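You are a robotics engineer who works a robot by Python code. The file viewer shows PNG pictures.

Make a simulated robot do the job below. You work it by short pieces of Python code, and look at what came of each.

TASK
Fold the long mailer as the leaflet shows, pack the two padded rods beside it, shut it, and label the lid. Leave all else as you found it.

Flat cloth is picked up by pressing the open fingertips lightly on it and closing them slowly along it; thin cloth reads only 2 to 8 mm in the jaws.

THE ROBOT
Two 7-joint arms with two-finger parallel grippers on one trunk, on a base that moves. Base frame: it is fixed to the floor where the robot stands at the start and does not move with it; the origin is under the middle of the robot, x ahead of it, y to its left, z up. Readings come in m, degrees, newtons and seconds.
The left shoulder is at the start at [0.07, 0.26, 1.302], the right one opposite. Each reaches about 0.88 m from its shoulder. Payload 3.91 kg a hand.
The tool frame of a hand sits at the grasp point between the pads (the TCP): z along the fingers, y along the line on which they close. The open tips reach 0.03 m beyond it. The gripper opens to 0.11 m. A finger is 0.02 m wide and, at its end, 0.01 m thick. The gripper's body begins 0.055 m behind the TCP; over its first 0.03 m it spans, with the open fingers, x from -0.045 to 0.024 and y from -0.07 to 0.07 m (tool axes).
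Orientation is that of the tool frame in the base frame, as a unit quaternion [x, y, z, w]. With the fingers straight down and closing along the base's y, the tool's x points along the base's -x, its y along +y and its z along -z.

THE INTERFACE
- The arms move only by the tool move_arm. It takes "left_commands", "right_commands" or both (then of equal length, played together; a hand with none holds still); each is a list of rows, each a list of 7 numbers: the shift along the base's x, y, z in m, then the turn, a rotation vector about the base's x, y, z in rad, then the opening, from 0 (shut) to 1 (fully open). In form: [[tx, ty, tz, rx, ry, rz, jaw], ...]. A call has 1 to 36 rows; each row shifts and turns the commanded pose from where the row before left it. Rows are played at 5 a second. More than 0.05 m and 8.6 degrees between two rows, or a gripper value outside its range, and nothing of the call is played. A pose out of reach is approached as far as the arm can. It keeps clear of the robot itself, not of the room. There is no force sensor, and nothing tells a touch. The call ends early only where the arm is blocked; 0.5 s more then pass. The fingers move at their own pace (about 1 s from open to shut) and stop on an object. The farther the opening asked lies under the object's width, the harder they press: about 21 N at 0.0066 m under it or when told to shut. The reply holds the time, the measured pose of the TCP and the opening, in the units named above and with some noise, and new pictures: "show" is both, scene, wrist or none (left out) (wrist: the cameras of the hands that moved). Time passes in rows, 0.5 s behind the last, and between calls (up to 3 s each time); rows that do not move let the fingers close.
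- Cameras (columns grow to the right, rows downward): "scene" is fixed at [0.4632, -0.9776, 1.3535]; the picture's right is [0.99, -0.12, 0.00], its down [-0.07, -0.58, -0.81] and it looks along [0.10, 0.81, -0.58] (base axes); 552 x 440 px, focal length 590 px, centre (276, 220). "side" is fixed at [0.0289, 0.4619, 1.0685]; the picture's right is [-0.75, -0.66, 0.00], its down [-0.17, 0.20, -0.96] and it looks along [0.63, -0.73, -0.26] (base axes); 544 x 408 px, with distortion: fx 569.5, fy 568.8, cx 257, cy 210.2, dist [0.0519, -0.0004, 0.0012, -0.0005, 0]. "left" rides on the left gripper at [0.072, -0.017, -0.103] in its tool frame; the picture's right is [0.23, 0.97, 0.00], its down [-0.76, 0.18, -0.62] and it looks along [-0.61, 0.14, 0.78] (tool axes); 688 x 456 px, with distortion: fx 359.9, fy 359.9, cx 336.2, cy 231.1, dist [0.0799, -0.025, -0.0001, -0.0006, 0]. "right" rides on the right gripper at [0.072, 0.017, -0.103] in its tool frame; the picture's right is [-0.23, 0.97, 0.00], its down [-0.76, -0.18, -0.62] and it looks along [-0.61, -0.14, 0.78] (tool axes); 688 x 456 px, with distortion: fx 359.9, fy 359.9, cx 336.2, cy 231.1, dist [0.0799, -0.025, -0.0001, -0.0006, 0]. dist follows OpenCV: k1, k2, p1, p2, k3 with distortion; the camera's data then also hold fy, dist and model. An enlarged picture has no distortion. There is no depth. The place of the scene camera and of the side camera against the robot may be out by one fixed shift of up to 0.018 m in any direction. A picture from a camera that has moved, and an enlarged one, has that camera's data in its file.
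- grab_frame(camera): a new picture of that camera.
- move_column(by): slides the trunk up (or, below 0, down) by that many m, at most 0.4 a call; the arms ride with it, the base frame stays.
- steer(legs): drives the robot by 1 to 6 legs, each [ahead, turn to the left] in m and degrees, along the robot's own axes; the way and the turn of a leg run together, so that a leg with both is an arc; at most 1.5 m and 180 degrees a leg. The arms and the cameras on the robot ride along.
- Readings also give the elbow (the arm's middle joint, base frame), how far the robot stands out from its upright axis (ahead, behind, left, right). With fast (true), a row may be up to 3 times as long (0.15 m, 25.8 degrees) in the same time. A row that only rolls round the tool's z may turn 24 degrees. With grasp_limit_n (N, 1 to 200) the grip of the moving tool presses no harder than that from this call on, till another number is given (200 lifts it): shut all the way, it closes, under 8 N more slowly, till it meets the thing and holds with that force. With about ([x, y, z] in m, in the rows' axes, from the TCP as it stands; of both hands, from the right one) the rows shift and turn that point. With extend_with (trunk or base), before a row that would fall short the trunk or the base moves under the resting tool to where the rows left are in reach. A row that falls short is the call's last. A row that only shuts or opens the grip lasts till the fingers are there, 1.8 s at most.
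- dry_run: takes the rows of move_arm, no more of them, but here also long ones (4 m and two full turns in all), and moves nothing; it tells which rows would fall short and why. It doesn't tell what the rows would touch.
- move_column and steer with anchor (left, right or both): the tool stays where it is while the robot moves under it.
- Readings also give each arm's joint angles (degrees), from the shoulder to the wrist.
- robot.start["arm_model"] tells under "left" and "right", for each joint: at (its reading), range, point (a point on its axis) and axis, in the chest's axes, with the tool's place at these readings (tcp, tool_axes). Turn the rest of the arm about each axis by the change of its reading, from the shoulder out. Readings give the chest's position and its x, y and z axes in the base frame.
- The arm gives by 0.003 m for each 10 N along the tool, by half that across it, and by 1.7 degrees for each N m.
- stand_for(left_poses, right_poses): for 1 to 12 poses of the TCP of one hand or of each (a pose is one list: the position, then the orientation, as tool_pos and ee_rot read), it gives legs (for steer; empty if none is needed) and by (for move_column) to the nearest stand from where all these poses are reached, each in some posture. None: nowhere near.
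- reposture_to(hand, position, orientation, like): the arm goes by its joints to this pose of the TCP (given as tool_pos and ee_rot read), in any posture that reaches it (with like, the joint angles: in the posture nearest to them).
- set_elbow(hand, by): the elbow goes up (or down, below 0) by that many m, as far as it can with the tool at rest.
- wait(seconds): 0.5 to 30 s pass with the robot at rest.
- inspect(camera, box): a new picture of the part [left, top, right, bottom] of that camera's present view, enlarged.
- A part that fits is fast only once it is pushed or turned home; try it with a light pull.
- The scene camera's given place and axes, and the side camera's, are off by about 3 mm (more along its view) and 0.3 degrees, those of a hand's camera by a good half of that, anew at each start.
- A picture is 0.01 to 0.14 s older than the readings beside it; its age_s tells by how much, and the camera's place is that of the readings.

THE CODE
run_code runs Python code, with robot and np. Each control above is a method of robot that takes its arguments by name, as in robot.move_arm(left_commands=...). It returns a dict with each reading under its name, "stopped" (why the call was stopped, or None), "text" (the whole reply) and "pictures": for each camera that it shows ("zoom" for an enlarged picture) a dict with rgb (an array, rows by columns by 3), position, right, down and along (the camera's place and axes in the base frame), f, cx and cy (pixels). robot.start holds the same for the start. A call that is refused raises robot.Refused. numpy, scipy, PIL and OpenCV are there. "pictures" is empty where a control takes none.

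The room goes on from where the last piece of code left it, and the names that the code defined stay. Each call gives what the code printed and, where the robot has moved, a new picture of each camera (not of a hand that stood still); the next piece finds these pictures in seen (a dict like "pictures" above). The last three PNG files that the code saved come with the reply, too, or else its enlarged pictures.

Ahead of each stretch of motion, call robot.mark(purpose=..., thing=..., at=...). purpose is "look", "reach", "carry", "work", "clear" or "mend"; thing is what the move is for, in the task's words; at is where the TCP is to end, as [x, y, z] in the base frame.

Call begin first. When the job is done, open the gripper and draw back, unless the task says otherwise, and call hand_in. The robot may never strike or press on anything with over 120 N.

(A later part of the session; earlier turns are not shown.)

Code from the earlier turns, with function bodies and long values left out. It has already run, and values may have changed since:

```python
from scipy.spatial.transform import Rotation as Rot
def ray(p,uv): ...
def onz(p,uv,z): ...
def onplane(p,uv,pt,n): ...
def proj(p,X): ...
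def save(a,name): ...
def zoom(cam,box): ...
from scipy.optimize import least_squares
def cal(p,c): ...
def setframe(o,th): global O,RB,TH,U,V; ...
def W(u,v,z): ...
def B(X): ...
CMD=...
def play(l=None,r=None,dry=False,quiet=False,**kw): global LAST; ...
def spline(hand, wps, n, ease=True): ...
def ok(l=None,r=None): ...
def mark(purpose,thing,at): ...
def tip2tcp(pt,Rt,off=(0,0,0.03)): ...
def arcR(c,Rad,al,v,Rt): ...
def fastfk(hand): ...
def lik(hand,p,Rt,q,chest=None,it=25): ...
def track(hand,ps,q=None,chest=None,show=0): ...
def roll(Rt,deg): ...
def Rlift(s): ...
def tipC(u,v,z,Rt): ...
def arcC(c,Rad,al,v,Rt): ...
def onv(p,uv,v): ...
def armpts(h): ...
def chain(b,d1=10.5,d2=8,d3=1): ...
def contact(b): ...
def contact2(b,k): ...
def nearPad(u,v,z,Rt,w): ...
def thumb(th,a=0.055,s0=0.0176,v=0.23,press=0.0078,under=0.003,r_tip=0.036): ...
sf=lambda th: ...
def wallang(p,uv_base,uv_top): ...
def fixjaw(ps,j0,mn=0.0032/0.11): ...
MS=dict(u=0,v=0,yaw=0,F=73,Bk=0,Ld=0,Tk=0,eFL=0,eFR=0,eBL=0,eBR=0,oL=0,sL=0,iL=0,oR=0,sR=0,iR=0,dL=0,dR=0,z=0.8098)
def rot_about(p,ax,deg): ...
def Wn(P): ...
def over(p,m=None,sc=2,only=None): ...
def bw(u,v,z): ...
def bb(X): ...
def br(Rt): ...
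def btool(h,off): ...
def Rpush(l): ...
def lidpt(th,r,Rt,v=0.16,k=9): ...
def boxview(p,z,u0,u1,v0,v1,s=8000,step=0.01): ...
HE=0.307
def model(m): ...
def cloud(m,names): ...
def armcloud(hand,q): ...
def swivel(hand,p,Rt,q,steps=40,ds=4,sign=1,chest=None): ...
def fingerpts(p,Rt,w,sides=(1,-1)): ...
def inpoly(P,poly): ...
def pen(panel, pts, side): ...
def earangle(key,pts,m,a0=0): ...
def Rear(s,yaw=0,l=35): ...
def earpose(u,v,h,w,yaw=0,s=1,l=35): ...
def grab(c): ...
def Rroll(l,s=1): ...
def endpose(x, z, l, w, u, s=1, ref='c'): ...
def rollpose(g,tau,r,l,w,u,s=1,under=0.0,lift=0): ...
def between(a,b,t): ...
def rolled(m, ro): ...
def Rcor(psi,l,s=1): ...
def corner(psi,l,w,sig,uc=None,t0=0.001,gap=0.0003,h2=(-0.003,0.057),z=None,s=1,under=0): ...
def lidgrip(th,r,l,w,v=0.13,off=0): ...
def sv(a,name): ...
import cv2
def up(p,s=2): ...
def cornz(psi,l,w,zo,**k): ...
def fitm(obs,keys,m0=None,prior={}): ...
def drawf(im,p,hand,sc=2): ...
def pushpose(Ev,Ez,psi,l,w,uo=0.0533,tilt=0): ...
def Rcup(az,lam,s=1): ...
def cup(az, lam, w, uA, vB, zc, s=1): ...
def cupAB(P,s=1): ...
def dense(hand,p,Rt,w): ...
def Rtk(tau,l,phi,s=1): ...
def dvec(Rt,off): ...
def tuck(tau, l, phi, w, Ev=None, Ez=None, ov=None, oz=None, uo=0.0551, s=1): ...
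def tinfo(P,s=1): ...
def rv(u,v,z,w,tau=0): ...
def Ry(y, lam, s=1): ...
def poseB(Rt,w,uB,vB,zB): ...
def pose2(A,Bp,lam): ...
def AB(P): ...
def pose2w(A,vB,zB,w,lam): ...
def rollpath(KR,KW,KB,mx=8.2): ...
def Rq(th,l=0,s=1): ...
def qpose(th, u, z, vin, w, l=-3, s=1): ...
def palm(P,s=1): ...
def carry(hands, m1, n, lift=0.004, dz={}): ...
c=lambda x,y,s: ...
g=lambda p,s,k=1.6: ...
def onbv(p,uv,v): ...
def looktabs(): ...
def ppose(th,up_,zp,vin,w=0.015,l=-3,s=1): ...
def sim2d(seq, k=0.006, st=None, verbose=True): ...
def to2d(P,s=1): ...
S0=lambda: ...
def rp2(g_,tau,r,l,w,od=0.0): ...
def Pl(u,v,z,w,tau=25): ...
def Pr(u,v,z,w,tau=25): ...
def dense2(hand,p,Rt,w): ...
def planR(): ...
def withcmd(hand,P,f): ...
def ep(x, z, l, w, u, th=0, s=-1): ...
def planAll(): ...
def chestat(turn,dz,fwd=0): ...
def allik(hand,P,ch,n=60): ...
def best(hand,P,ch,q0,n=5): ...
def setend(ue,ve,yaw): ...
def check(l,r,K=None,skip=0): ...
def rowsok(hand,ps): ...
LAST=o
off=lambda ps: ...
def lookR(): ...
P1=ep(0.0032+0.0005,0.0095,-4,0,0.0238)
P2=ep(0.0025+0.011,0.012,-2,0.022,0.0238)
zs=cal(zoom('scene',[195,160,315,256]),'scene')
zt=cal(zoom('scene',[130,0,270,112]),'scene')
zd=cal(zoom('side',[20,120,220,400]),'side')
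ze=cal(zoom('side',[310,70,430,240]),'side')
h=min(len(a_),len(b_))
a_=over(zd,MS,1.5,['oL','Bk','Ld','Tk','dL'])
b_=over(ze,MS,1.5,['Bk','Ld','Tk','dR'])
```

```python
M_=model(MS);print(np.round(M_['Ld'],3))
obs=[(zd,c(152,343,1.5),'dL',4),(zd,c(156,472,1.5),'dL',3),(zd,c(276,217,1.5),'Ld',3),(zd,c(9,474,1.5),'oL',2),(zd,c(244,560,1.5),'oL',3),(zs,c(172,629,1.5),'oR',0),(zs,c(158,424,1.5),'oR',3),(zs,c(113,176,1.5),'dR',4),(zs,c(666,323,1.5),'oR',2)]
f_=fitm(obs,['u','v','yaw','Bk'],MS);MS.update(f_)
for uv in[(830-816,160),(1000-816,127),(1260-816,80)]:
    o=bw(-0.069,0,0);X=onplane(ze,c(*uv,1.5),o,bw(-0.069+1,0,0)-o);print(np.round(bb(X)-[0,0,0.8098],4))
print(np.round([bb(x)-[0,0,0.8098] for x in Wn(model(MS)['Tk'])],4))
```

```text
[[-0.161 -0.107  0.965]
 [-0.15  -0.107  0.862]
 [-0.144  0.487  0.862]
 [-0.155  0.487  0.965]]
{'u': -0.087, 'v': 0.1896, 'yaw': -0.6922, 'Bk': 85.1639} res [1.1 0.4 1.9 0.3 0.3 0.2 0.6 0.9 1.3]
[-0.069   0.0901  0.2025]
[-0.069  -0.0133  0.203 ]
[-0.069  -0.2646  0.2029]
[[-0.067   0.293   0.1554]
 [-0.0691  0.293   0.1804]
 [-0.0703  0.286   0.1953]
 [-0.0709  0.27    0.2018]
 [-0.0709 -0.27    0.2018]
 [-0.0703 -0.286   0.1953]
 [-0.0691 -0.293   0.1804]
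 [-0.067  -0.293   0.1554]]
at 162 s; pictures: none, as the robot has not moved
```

```python
RT=Rroll(0,-1);OFFR=RB.apply([0.0018,0.0008,0.001])
def tp(u,v,z,w=0,Rt=None): Rt=Rt or RT;return (tip2tcp(bw(u,v,0.8098+z),Rt),Rt,w/0.11)
def tuckpt(lam,beta,od=0.003):
    a=np.radians(lam);gm=np.radians(lam+beta);H=np.array([-0.0582+0.1035*np.sin(a),0.0518+0.1035*np.cos(a)]);t=np.array([np.sin(gm),np.cos(gm)]);n=np.array([-np.cos(gm),np.sin(gm)])
    P=H+0.0465*t+0.0013*n if lam+beta<=90 else H+0.038*t+0.0013*n+[0.0085,0]
    return P[0],P[1]-od
vT=-0.25
up_=spline('right',off([tp(0.022,-HE,0.07,0.022),tp(0.012,-0.285,0.16,0.0),tp(-0.02,-0.262,0.218),tp(-0.0715,vT,0.209)]),9);up_=fixjaw(up_,CMD['right'][2])
up_=[(p,R,j if bb(p)[2]-0.8098-0.03>0.075 else CMD['right'][2]) for p,R,j in up_];up_[-1]=(*up_[-1][:2],0)
prs=off([tp(-0.0715,vT,0.2035),tp(-0.064,vT,0.2003),tp(-0.053,vT,0.1985)]+[tp(tuckpt(a,b)[0],vT,tuckpt(a,b)[1]) for a,b in((-1,30),(-2,50))])
prs2=off([tp(tuckpt(a,b)[0],vT,tuckpt(a,b)[1]) for a,b in((-3,70),(-3,90),(-3,110),(-3,130))])
ALL=cloud(MS,['F','Bk','Ld','Tk','e','o','s','i','d'])
check(None,up_+prs+prs2);print(rowsok('right',up_+prs+prs2),track('right',up_+prs+prs2,show=4)[:3]);ok(None,up_+prs+prs2)
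```

```text
1 L [ 0.054 -0.175  0.023] box 0.001 stand 0.13 | R [ 0.024 -0.307  0.043] box 0.006 stand 0.15 | hands 0.056
2 L [ 0.054 -0.175  0.023] box 0.001 stand 0.13 | R [ 0.024 -0.306  0.073] box 0.021 stand 0.14 | hands 0.068
3 L [ 0.054 -0.175  0.023] box 0.001 stand 0.13 | R [ 0.022 -0.302  0.103] box 0.047 stand 0.13 | hands 0.075
4 L [ 0.054 -0.175  0.023] box 0.001 stand 0.13 | R [ 0.019 -0.293  0.133] box 0.048 stand 0.13 | hands 0.079
5 L [ 0.054 -0.175  0.023] box 0.001 stand 0.13 | R [ 0.014 -0.284  0.162] box 0.060 stand 0.14 | hands 0.084
6 L [ 0.054 -0.175  0.023] box 0.001 stand 0.13 | R [ 0.003 -0.273  0.194] box 0.063 stand 0.16 | hands 0.090
7 L [ 0.054 -0.175  0.023] box 0.001 stand 0.13 | R [-0.013 -0.263  0.218] box 0.050 stand 0.19 | hands 0.094
8 L [ 0.054 -0.175  0.023] box 0.001 stand 0.13 | R [-0.037 -0.257  0.218] box 0.029 stand 0.21 | hands 0.097
9 L [ 0.054 -0.175  0.023] box 0.001 stand 0.13 | R [-0.07  -0.249  0.21 ] box 0.008 stand 0.24 | hands 0.107
10 L [ 0.054 -0.175  0.023] box 0.001 stand 0.13 | R [-0.07  -0.249  0.204] box 0.003 stand 0.24 | hands 0.105
11 L [ 0.054 -0.175  0.023] box 0.001 stand 0.13 | R [-0.062 -0.249  0.201] box 0.001 stand 0.23 | hands 0.100
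12 L [ 0.054 -0.175  0.023] box 0.001 stand 0.13 | R [-0.051 -0.249  0.199] box 0.009 stand 0.22 | hands 0.093
13 L [ 0.054 -0.175  0.023] box 0.001 stand 0.13 | R [-0.037 -0.249  0.195] box 0.023 stand 0.20 | hands 0.083
14 L [ 0.054 -0.175  0.023] box 0.001 stand 0.13 | R [-0.026 -0.249  0.185] box 0.033 stand 0.19 | hands 0.074
15 L [ 0.054 -0.175  0.023] box 0.001 stand 0.13 | R [-0.02  -0.249  0.173] box 0.039 stand 0.18 | hands 0.066
16 L [ 0.054 -0.175  0.023] box 0.001 stand 0.13 | R [-0.015 -0.249  0.157] box 0.041 stand 0.17 | hands 0.059
17 L [ 0.054 -0.175  0.023] box 0.001 stand 0.13 | R [-0.017 -0.249  0.143] box 0.028 stand 0.17 | hands 0.054
18 L [ 0.054 -0.175  0.023] box 0.001 stand 0.13 | R [-0.022 -0.249  0.131] box 0.015 stand 0.18 | hands 0.053
1 [ 102.   34. -122.   99.  -64.    5.  -38.] 0.0 elb [-0.24 -0.24  1.25] stand 0.149
5 [ 115.   34. -117.  106.  -72.   16.  -33.] 0.0 elb [-0.26 -0.24  1.33] stand 0.142
9 [ 122.   38. -111.  127.  -75.   20.  -15.] 0.0 elb [-0.29 -0.25  1.36] stand 0.236
13 [ 119.   36. -112.  120.  -74.   18.  -20.] 0.0 elb [-0.27 -0.24  1.35] stand 0.2
17 [ 113.   34. -115.  115.  -71.   12.  -23.] 0.0 elb [-0.25 -0.24  1.32] stand 0.168
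18 [ 111.   34. -115.  116.  -71.   10.  -22.] 0.0 elb [-0.25 -0.24  1.31] stand 0.173
(np.float64(0.0356), np.float64(1.0)) (np.float64(4.5528087221613756e-05), np.float64(8.110396770319213), np.float64(8.36912197480683))
18 rows: every row is in reach
at 162 s; pictures: scene, side
```

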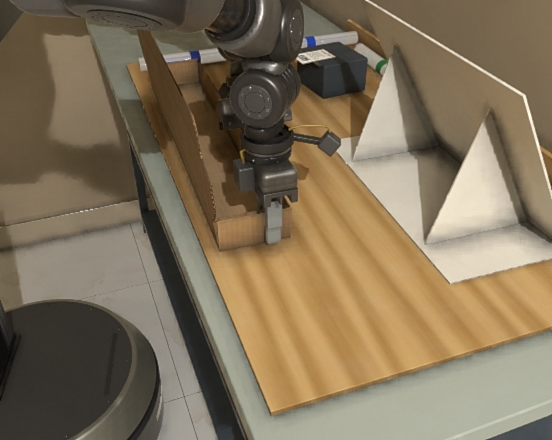

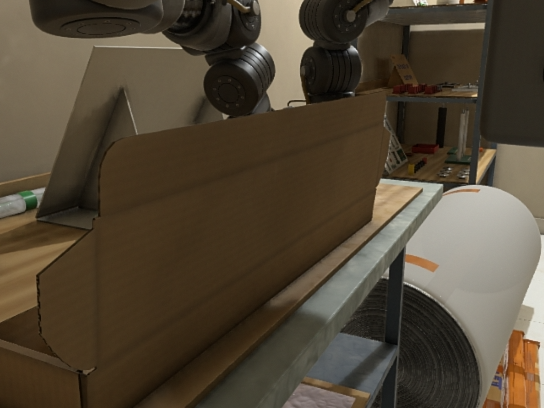

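```python
mark('reach','long mailer: tuck flap',up_[-1][0]);play(None,up_)
ze=cal(zoom('side',[335,55,425,122]),'side');pr=grab('right')
save(np.hstack([up(ze,1.5),drawf(over(ze,MS,1.5,['Tk']),ze,'right',1.5)]),'a.png');save(drawf(over(pr,MS,1.6,['Tk','Ld']),pr,'right',1.6),'b.png')
print(np.round(btool('right',[0,0,0.03])-[0,0,0.8098],4))
```

```text
left box [-0.0361  0.025   0.8632] err(mm,box) [-1.5 -1.8  3.7] rot [-0.2 -0.1  0.1] w 0.0026 q [78.9, -6.0, -92.6, 70.2, -59.3, -8.1, 83.9] elb [-0.053   0.3714  1.1302]
right box [-0.1629 -0.0583  1.0488] err(mm,box) [-3.2  0.4 -1. ] rot [-0.2 -0.3  0.1] w 0.0001 q [124.8, 37.5, -115.2, 128.2, -71.0, 19.2, -14.1] elb [-0.2968 -0.2483  1.3704]
t 164.7 stopped None chest [-0.0001, -0.0007, 1.2032]
[-0.0727 -0.2488  0.209 ]
at 165 s; pictures: scene, right, side, a.png, b.png
```

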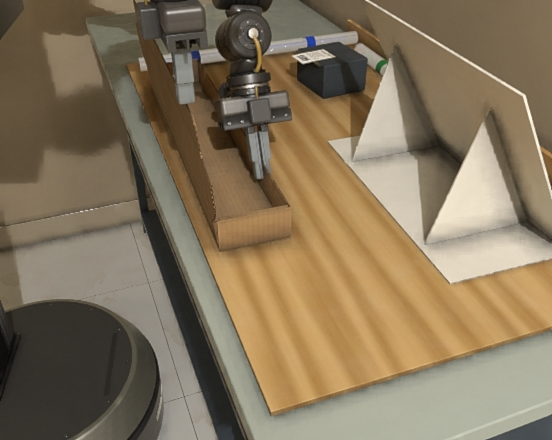

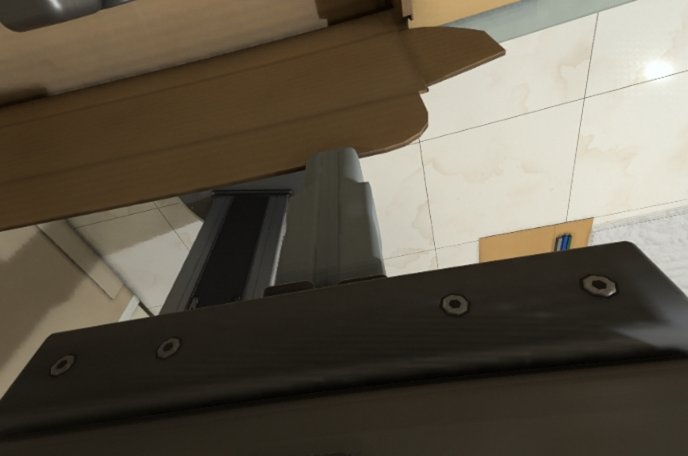

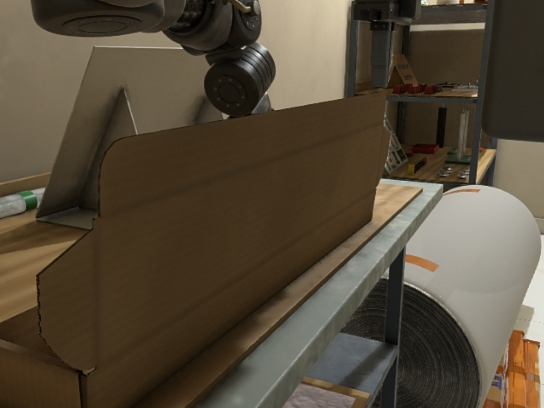

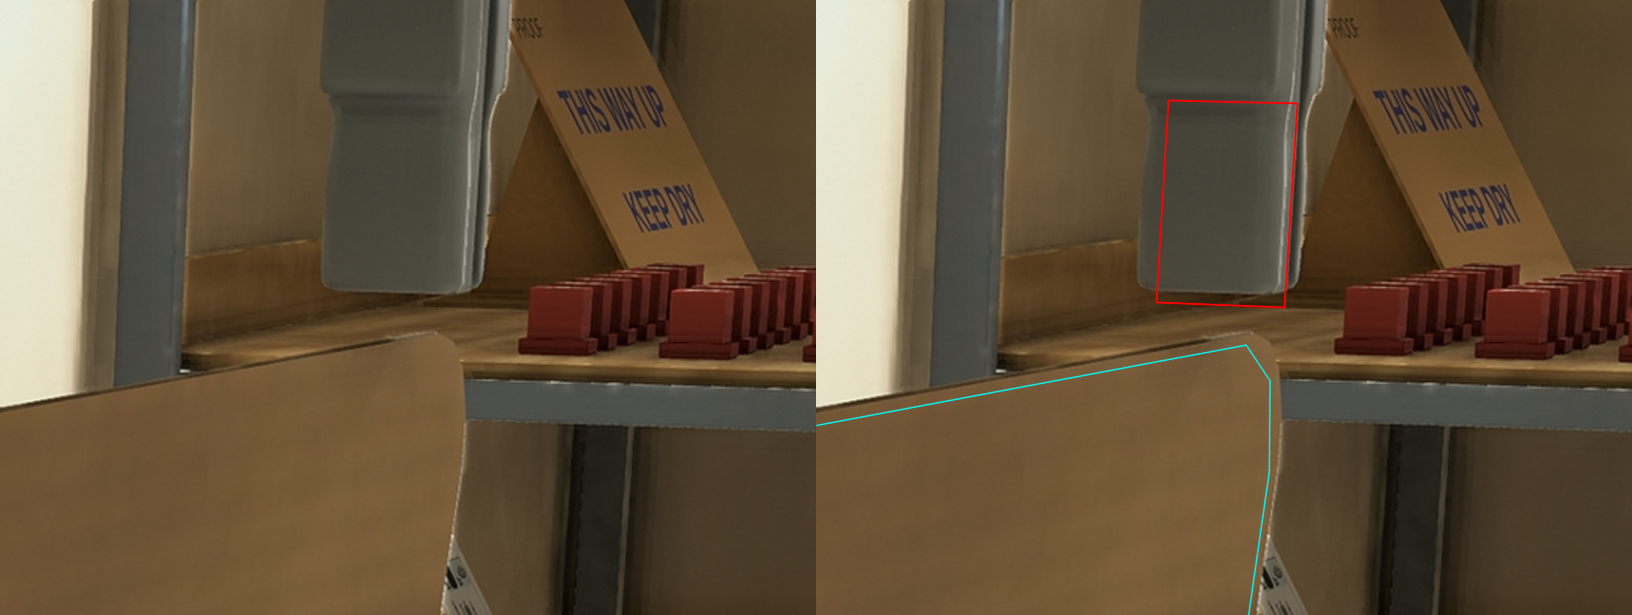

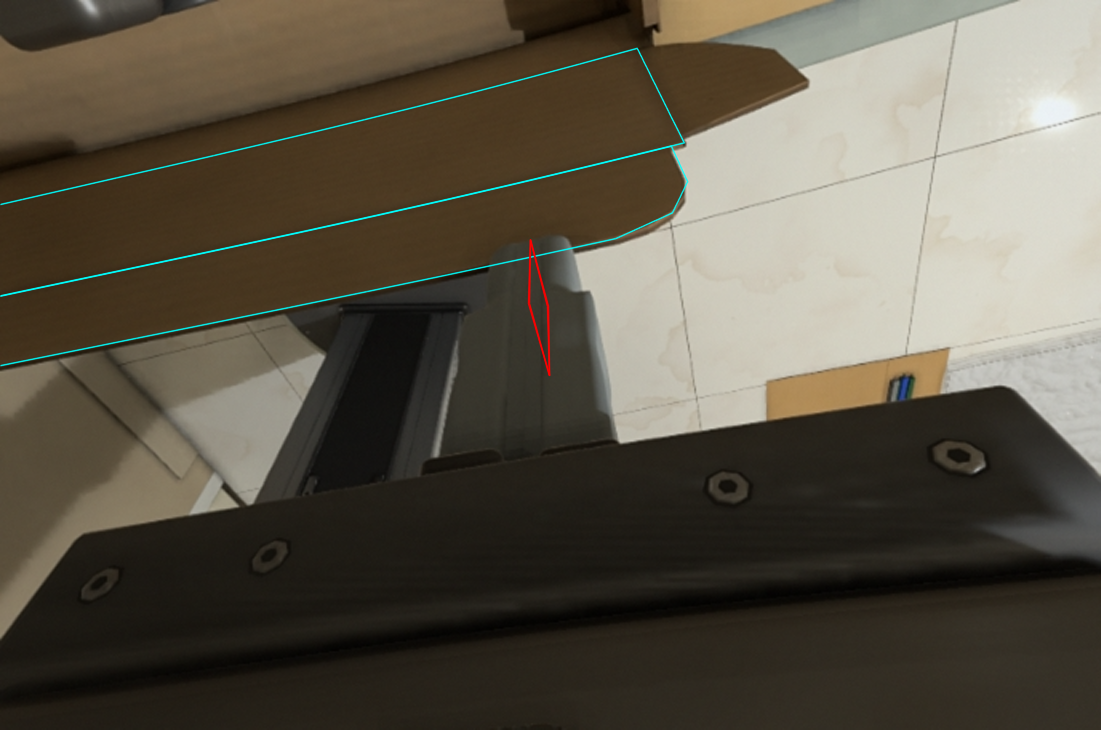

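```python
OFFR=RB.apply([0.003,0.0,0.001])
prs=off([tp(-0.0715,vT,0.2025),tp(-0.065,vT,0.1998),tp(-0.053,vT,0.198)]+[tp(tuckpt(a,b)[0],vT,tuckpt(a,b)[1]) for a,b in((-1,30),(-2,50))])
mark('work','long mailer: crease the tuck flap',prs[-1][0]);play(None,prs)
ze=cal(zoom('side',[310,65,430,155]),'side');zs=cal(zoom('scene',[150,60,310,188]),'scene');m=dict(MS,Ld=3,Tk=50)
save(np.hstack([over(ze,m,1.5,['Tk','Ld']),over(zs,m,1.5,['Tk','Ld'])[:615]]),'a.png')
print(np.round(btool('right',[0,0,0.03])-[0,0,0.8098],4))
```

```text
left box [-0.0362  0.025   0.8632] err(mm,box) [-1.6 -1.7  3.7] rot [-0.3 -0.4  0.2] w 0.0026 q [78.9, -6.2, -92.8, 69.7, -59.2, -8.0, 83.7] elb [-0.0544  0.3725  1.1312]
right box [-0.1145 -0.0593  1.0381] err(mm,box) [ 0.6  0.7 13. ] rot [-0.2 -0.9  0.1] w 0.0001 q [121.0, 33.9, -116.1, 117.5, -71.1, 18.0, -21.2] elb [-0.2703 -0.2355  1.3605]
t 166.3 stopped None chest [-0.002, 0.0008, 1.2037]
[-0.024  -0.2493  0.1983]
at 166 s; pictures: scene, right, side, a.png
```

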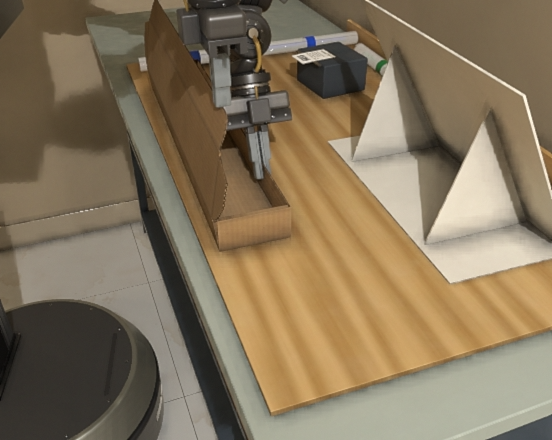

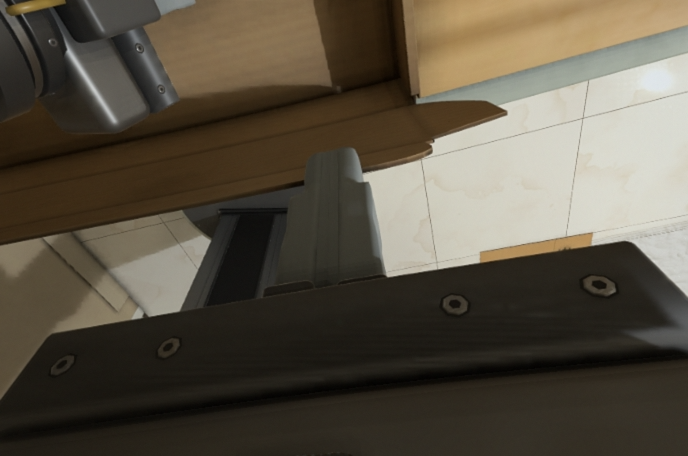

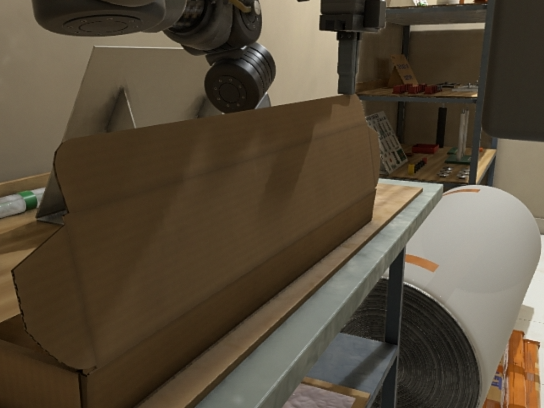

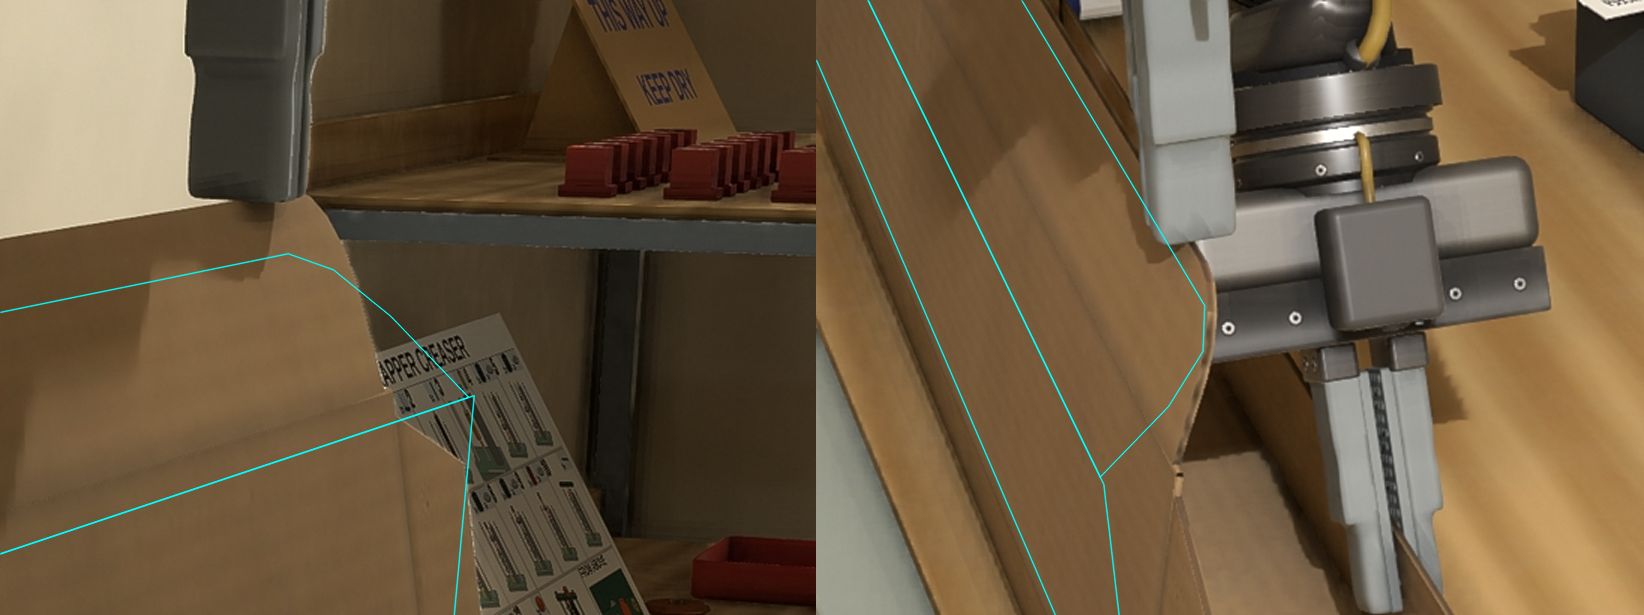

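```python
zs=cal(zoom('scene',[195,95,255,255]),'scene');zd=cal(zoom('side',[0,130,140,390]),'side');m=dict(MS,Bk=87,Ld=13,Tk=7)
zs1=cal(zoom('scene',[190,90,270,154]),'scene');zs2=cal(zoom('scene',[180,190,260,254]),'scene');zd1=cal(zoom('side',[0,130,160,250]),'side');zd2=cal(zoom('side',[0,270,160,390]),'side')
K_=['Tk','Ld','Bk','d']
save(np.hstack([over(zs1,m,1.5,K_),over(zs2,m,1.5,K_)]),'a.png');save(np.hstack([over(zd1,m,1.5,K_),over(zd2,m,1.5,K_)]),'b.png')
```

```text
at 166 s; pictures: a.png, b.png
```

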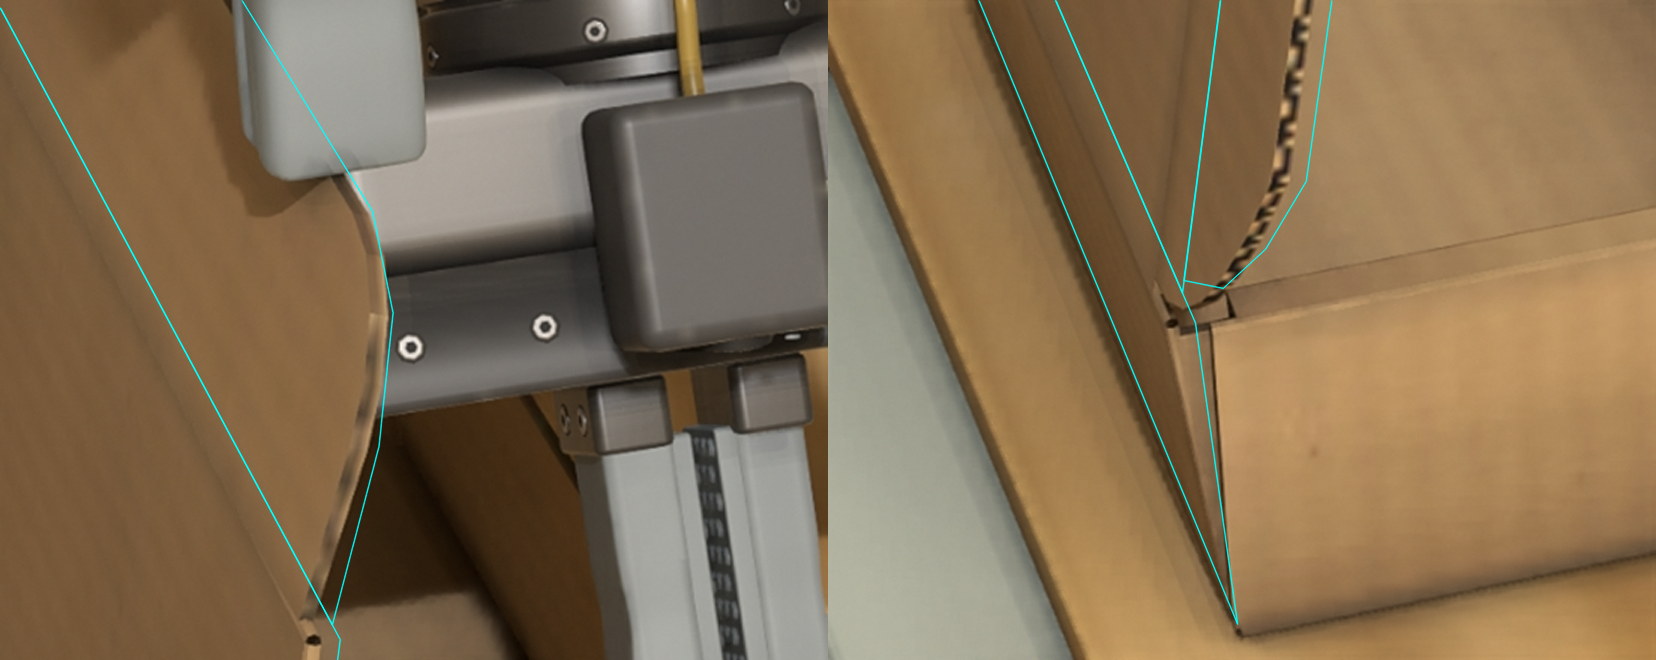

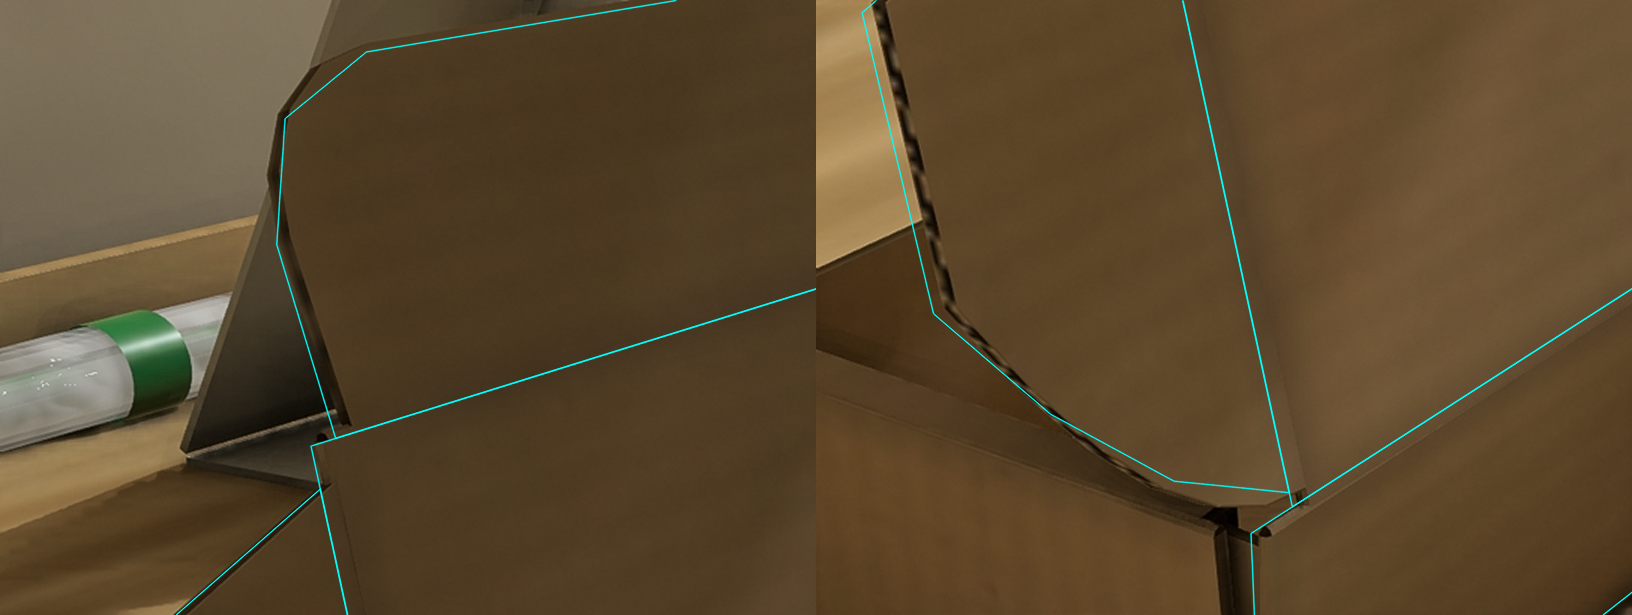

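```python
obs=[(zs2,c(1172-828,323,1.5),'Bk',0),(zs1,c(313,640,1.5),'Ld',0),(zd1,c(322,438,1.5),'Ld',3),(zd2,c(1266-816,532,1.5),'Bk',3),(zd1,c(368,45,1.5),'Tk',3),(zs2,c(1241-828,632,1.5),'oR',0)]
print(np.round([bb(x)-[0,0,0.8098] for x in Wn(model(m)['Bk'])],3))
f_=fitm(obs,['Bk','Ld','Tk','u','yaw'],m,prior=dict(u=0.3,yaw=1));m.update(f_)
print(np.round([bb(x)-[0,0,0.8098] for x in Wn(model(m)['Tk'])[[0,3]]],4),np.round([bb(x)-[0,0,0.8098] for x in Wn(model(m)['Bk'])[[0]]],4))
```

```text
[[-0.057 -0.304  0.052]
 [-0.054 -0.304  0.   ]
 [-0.054  0.304  0.   ]
 [-0.057  0.304  0.052]]
{'Bk': 84.3469, 'Ld': 15.3055, 'Tk': 8.5599, 'u': -0.0866, 'yaw': -0.8105} res [0.7 0.4 1.3 1.1 1.4 0.5]
[[-0.0406  0.2931  0.1543]
 [-0.0261  0.2701  0.1985]] [[-0.0592 -0.3042  0.0522]]
at 166 s; pictures: none, as the robot has not moved
```

```python
def tk(lam,beta,Fu,Fz):
    u_,z_=tuckpt(lam,beta,0);return tp(u_-0.0008-0.00033*Fu,vT,z_-0.00031*Fz)
prs=off([tk(*a) for a in[(9,20,11,43),(9,32,12,41),(7,50,15,39),(5,68,17,38),(3,85,18,38)]])
for P in prs: print(np.round(bb(P[0]+P[1].apply([0,0,0.03]))-[0,0,0.8098],4))
play(None,prs)
def lookT(m):
    ze=cal(zoom('side',[290,75,430,180]),'side');zs=cal(zoom('scene',[160,90,320,218]),'scene')
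    save(np.hstack([over(ze,m,1.5,['Tk','Ld']),over(zs,m,1.5,['Tk','Ld'])[:615]]),'a.png')
    print(np.round(btool('right',[0,0,0.03])-[0,0,0.8098],4));return ze,zs
ze,zs=lookT(dict(MS,Bk=84.3,Ld=9,Tk=85))
```

```text
[-0.022 -0.25   0.183]
[-0.0142 -0.25    0.1783]
[-0.01   -0.25    0.1699]
[-0.0085 -0.25    0.159 ]
[-0.0101 -0.25    0.1473]
left box [-0.0362  0.0251  0.8632] err(mm,box) [-1.7 -1.6  3.7] rot [-0.2 -0.1  0. ] w 0.0026 q [79.0, -6.0, -92.6, 70.2, -59.4, -8.1, 83.9] elb [-0.0566  0.3718  1.1281]
right box [-0.1017 -0.0598  0.9895] err(mm,box) [-1.6  0.5  2.4] rot [-0.  -0.3 -0.2] w 0.0001 q [115.6, 32.2, -119.1, 114.4, -67.8, 13.2, -22.7] elb [-0.2518 -0.2309  1.3331]
t 167.8 stopped None chest [-0.0014, -0.0009, 1.2019]
[-0.0115 -0.2495  0.1497]
at 168 s; pictures: scene, right, side, a.png
```

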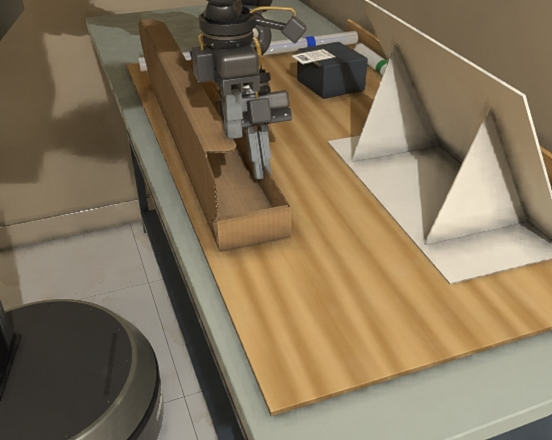

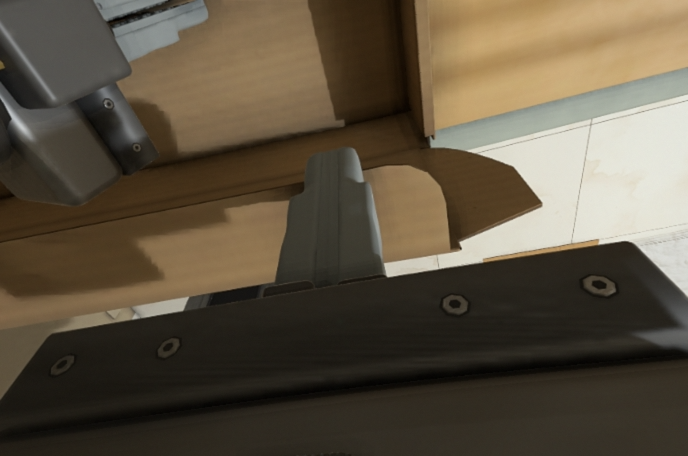

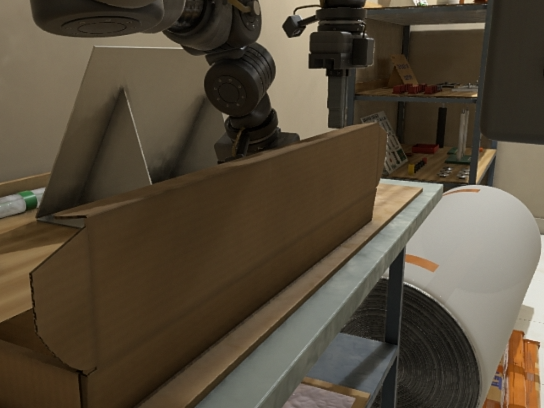

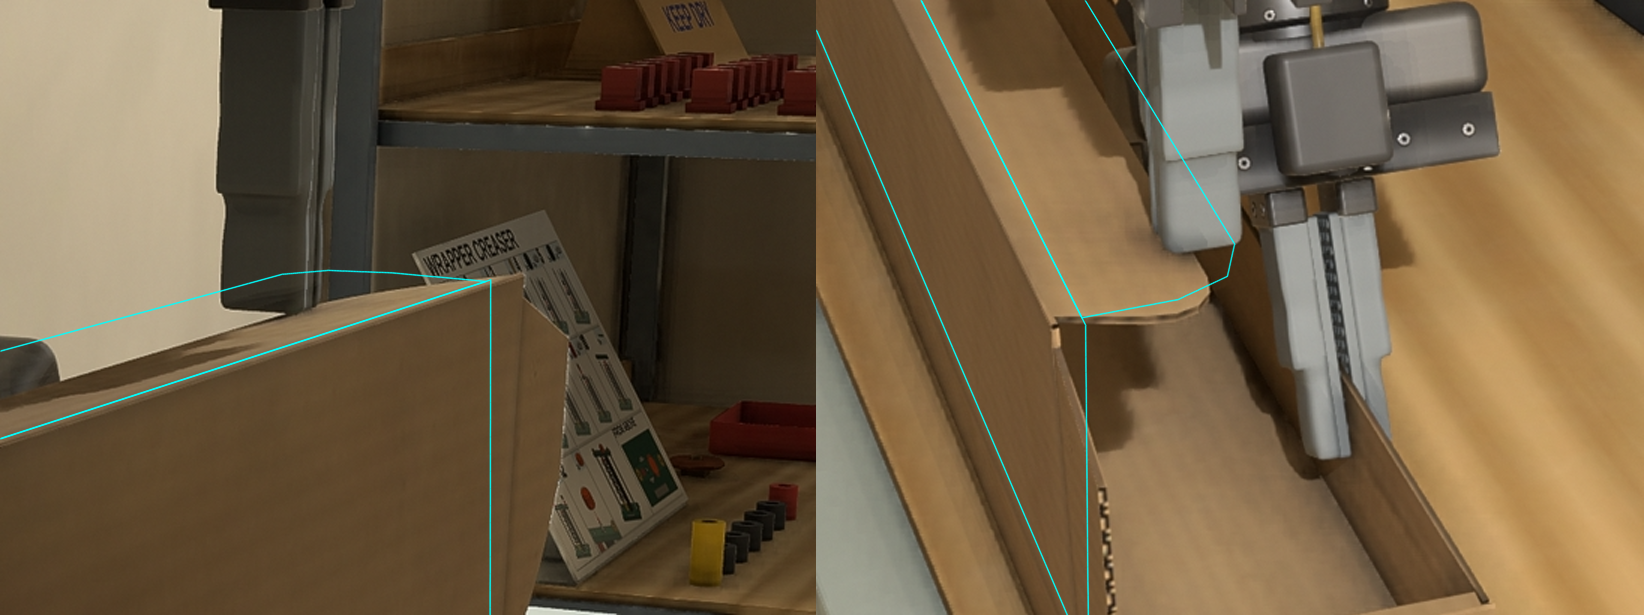

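```python
za=cal(zoom('scene',[130,35,222,108]),'scene');zb=cal(zoom('scene',[295,15,400,99]),'scene');zc=cal(zoom('side',[0,170,92,239]),'side')
save(np.hstack([up(za,1.5),up(zb,1.5)]),'a.png');save(up(zc,2),'b.png')
```

```text
at 168 s; pictures: a.png, b.png
```

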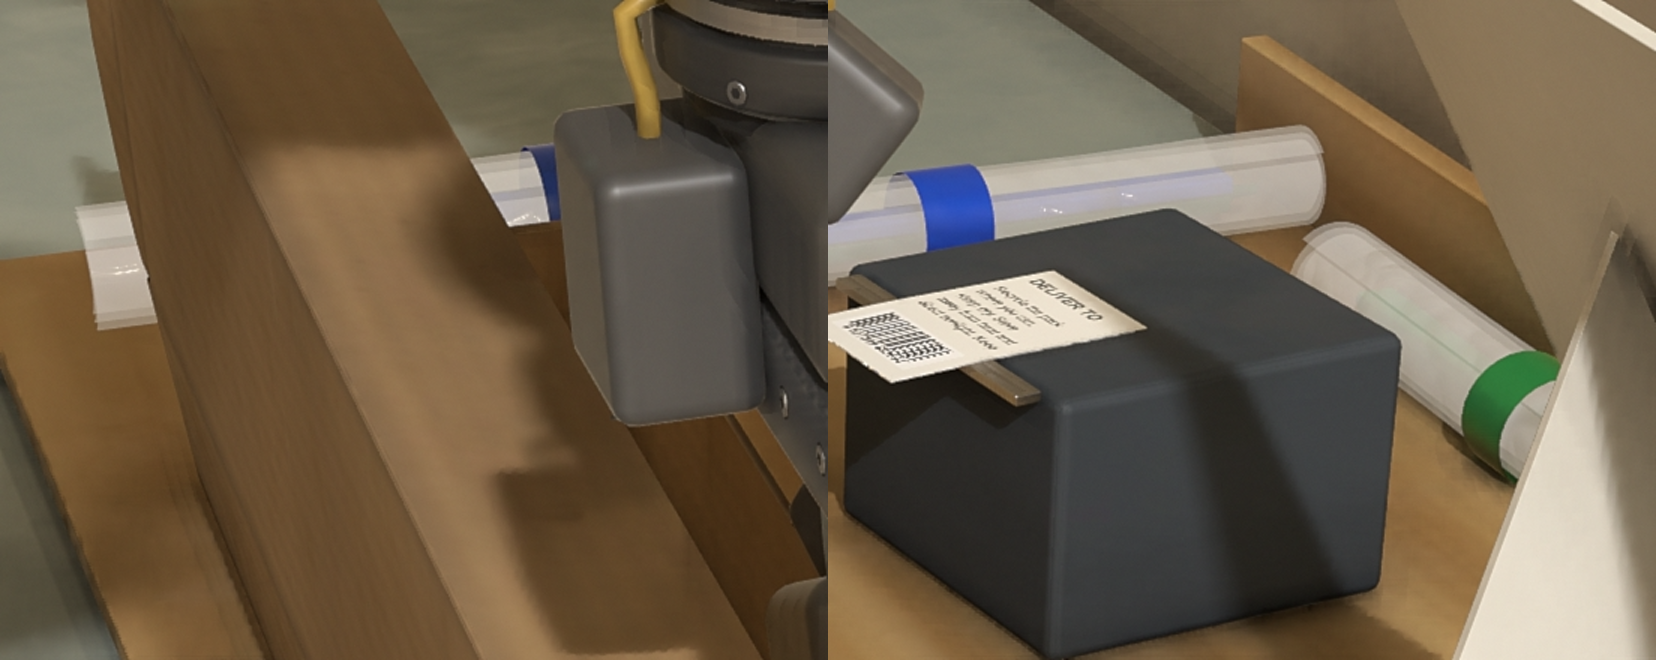

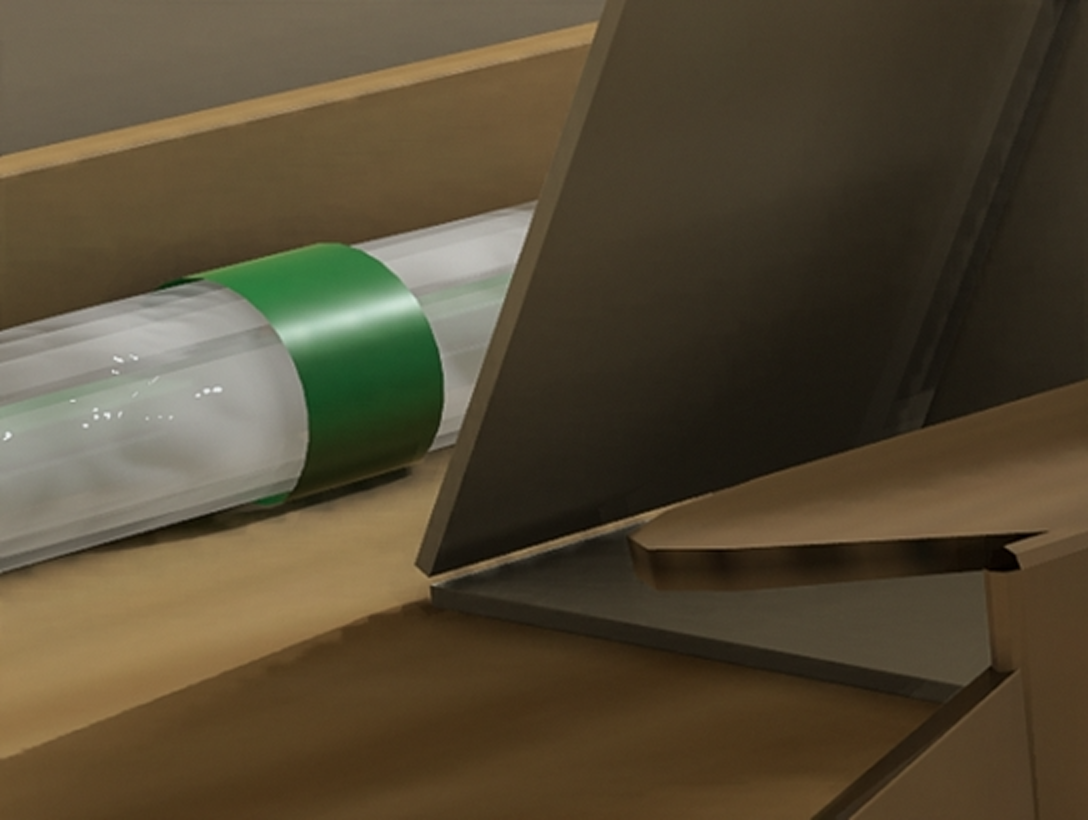

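```python
def linedist(p,uv,a,b):
    o,d=ray(p,uv);e=(b-a)/np.linalg.norm(b-a);n=np.cross(d,e);n/=np.linalg.norm(n);return abs((a-o)@n)
def fitrod(obs,axis,x0):
    def ends(x): z=0.8085+x[2];return (W(-0.1,x[0],z),W(0.4,x[1],z)) if axis=='u' else (W(x[0],0.0,z),W(x[1],0.5,z))
    s=least_squares(lambda x:[(linedist(p,uv,*ends(x))-x[2])*1000 for p,uv in obs],x0);print(np.round(s.x,4),np.round(s.fun,1));return s.x
ob=[(za,c(78,207,1.5)),(za,c(545,145,1.5)),(za,c(98,329,1.5)),(zb,c(132,165,1.5)),(zb,c(472,126,1.5)),(zb,c(472,226,1.5))]
xb=fitrod(ob,'u',[0.607,0.607,0.017])
og=[(zb,c(527,224,1.5)),(zb,c(712,352,1.5)),(zb,c(470,280,1.5)),(zb,c(652,452,1.5)),(zc,c(0,331,2)),(zc,c(330,243,2)),(zc,c(530,202,2)),(zc,c(0,572,2)),(zc,c(400,466,2))]
xg=fitrod(og,'v',[0.39,0.39,0.017])
def oncyl(p,uv,a,b,R):
    o,d=ray(p,uv);e=(b-a)/np.linalg.norm(b-a);P_=np.eye(3)-np.outer(e,e);oo=P_@(o-a);dd=P_@d;A_=dd@dd;B_=oo@dd;C_=oo@oo-R*R;D_=max(B_*B_-A_*C_,0);return B(o+d*(-B_-np.sqrt(D_))/A_)
ab=(W(-0.1,xb[0],0.8085+xb[2]),W(0.4,xb[1],0.8085+xb[2]));ag=(W(xg[0],0,0.8085+xg[2]),W(xg[1],0.5,0.8085+xg[2]))
print('blue ends',[np.round(oncyl(p,c(*uv,1.5),*ab,xb[2]),4) for p,uv in((za,(88,270)),(zb,(499,185)))],'bands',[np.round(oncyl(p,c(*uv,1.5),*ab,xb[2]),4) for p,uv in((za,(545,195)),(zb,(94,205)),(zb,(165,200)))])
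print('green end',np.round(oncyl(zb,c(490,236,1.5),*ag,xg[2]),4),'band scene',[np.round(oncyl(zb,c(*uv,1.5),*ag,xg[2]),4) for uv in((660,370),(695,398))],'band side',[np.round(oncyl(zc,c(*uv,2),*ag,xg[2]),4) for uv in((300,380),(440,350))])
for z in(0.855,0.86,0.87): print(z,'rim top near edge',np.round(B(onz(zb,c(415,41,1.5),z)),3),np.round(B(onz(zb,c(652,202,1.5),z)),3),np.round(B(onz(zc,c(0,176,2),z)),3),np.round(B(onz(zc,c(590,42,2),z)),3))
print('stand corner',np.round(B(onz(zc,c(432,606,2),0.8085)),3),np.round(B(onz(zc,c(935,703,2),0.8085)),3))
print('disp',[np.round(B(onz(zb,c(*uv,1.5),0.8085)),3) for uv in((17,515),(230,665),(552,590))])
```

```text
[0.6072 0.6119 0.0159] [-0.7  0.5 -0.2  0.6 -0.3  0.2]
[0.3818 0.3905 0.0153] [-2.7  0.2 -3.8  2.   0.5  1.5  0.4  0.1  0.8]
blue ends [array([-0.147 ,  0.5916,  0.8294]), array([0.4175, 0.5962, 0.826 ])] bands [array([-0.0256,  0.5947,  0.8333]), array([0.2742, 0.5987, 0.8349]), array([0.2987, 0.5981, 0.8339])]
green end [0.3809 0.5289 0.8354] band scene [array([0.3785, 0.4087, 0.8351]), array([0.378 , 0.3856, 0.835 ])] band side [array([0.3688, 0.11  , 0.8276]), array([0.3682, 0.0863, 0.8267])]
0.855 rim top near edge [0.414 0.66  0.855] [0.416 0.49  0.855] [0.408 0.124 0.855] [0.408 0.019 0.855]
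0.86 rim top near edge [0.407 0.645 0.86 ] [0.408 0.477 0.86 ] [0.389 0.139 0.86 ] [0.389 0.036 0.86 ]
0.87 rim top near edge [0.393 0.616 0.87 ] [0.394 0.451 0.87 ] [0.35  0.168 0.87 ] [0.35 0.07 0.87]
stand corner [0.318 0.135 0.808] [0.228 0.135 0.808]
disp [array([0.183, 0.43 , 0.808]), array([0.201, 0.313, 0.808]), array([0.307, 0.33 , 0.808])]
at 168 s; pictures: none, as the robot has not moved
```

```python
print({k:v for k,v in LAST.items() if 'stand' in k or 'out' in k or 'base' in k})
ps=grab('scene');zb2=cal(zoom('scene',[0,220,276,440]),'scene');im=up(zb2,1.5).copy()
for r_,z_,col in((0.27,0.25,(255,0,0)),(0.30,0.25,(0,255,0)),(0.30,0.0,(0,0,255))):
    a=np.linspace(0,2*np.pi,90);uv=(proj(zb2,np.c_[r_*np.cos(a),r_*np.sin(a),np.full(90,z_)])+0.5)*1.5-0.5;cv2.polylines(im,[np.round(uv).astype(np.int32)],True,col,1,cv2.LINE_AA)
zh=cal(zoom('scene',[200,40,320,136]),'scene');im2=up(zh,1.5).copy()
def drawbox(im,p,hand,x0,x1,y,z0,z1,sc,col=(255,0,0)):
    R=Rot.from_quat(LAST[hand+'_ee_rot']);P0=np.array(LAST[hand+'_tool_pos'])
    for z in(z0,z1):
        uv=(proj(p,P0+R.apply([[x0,-y,z],[x1,-y,z],[x1,y,z],[x0,y,z]]))+0.5)*sc-0.5;cv2.polylines(im,[np.round(uv).astype(np.int32)],True,col,1,cv2.LINE_AA)
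drawbox(im2,zh,'left',-0.024,0.024,0.052,-0.055,-0.105,1.5);drawbox(im2,zh,'right',-0.024,0.024,0.052,-0.055,-0.105,1.5,(0,255,0))
save(np.hstack([im,im2]),'a.png')
```

```text
{"right joints allow a turn about the tool's z of": [190.0, -150.0], 'stands out': [0.587, 0.284, 0.323, 0.515]}
at 168 s; pictures: a.png
```

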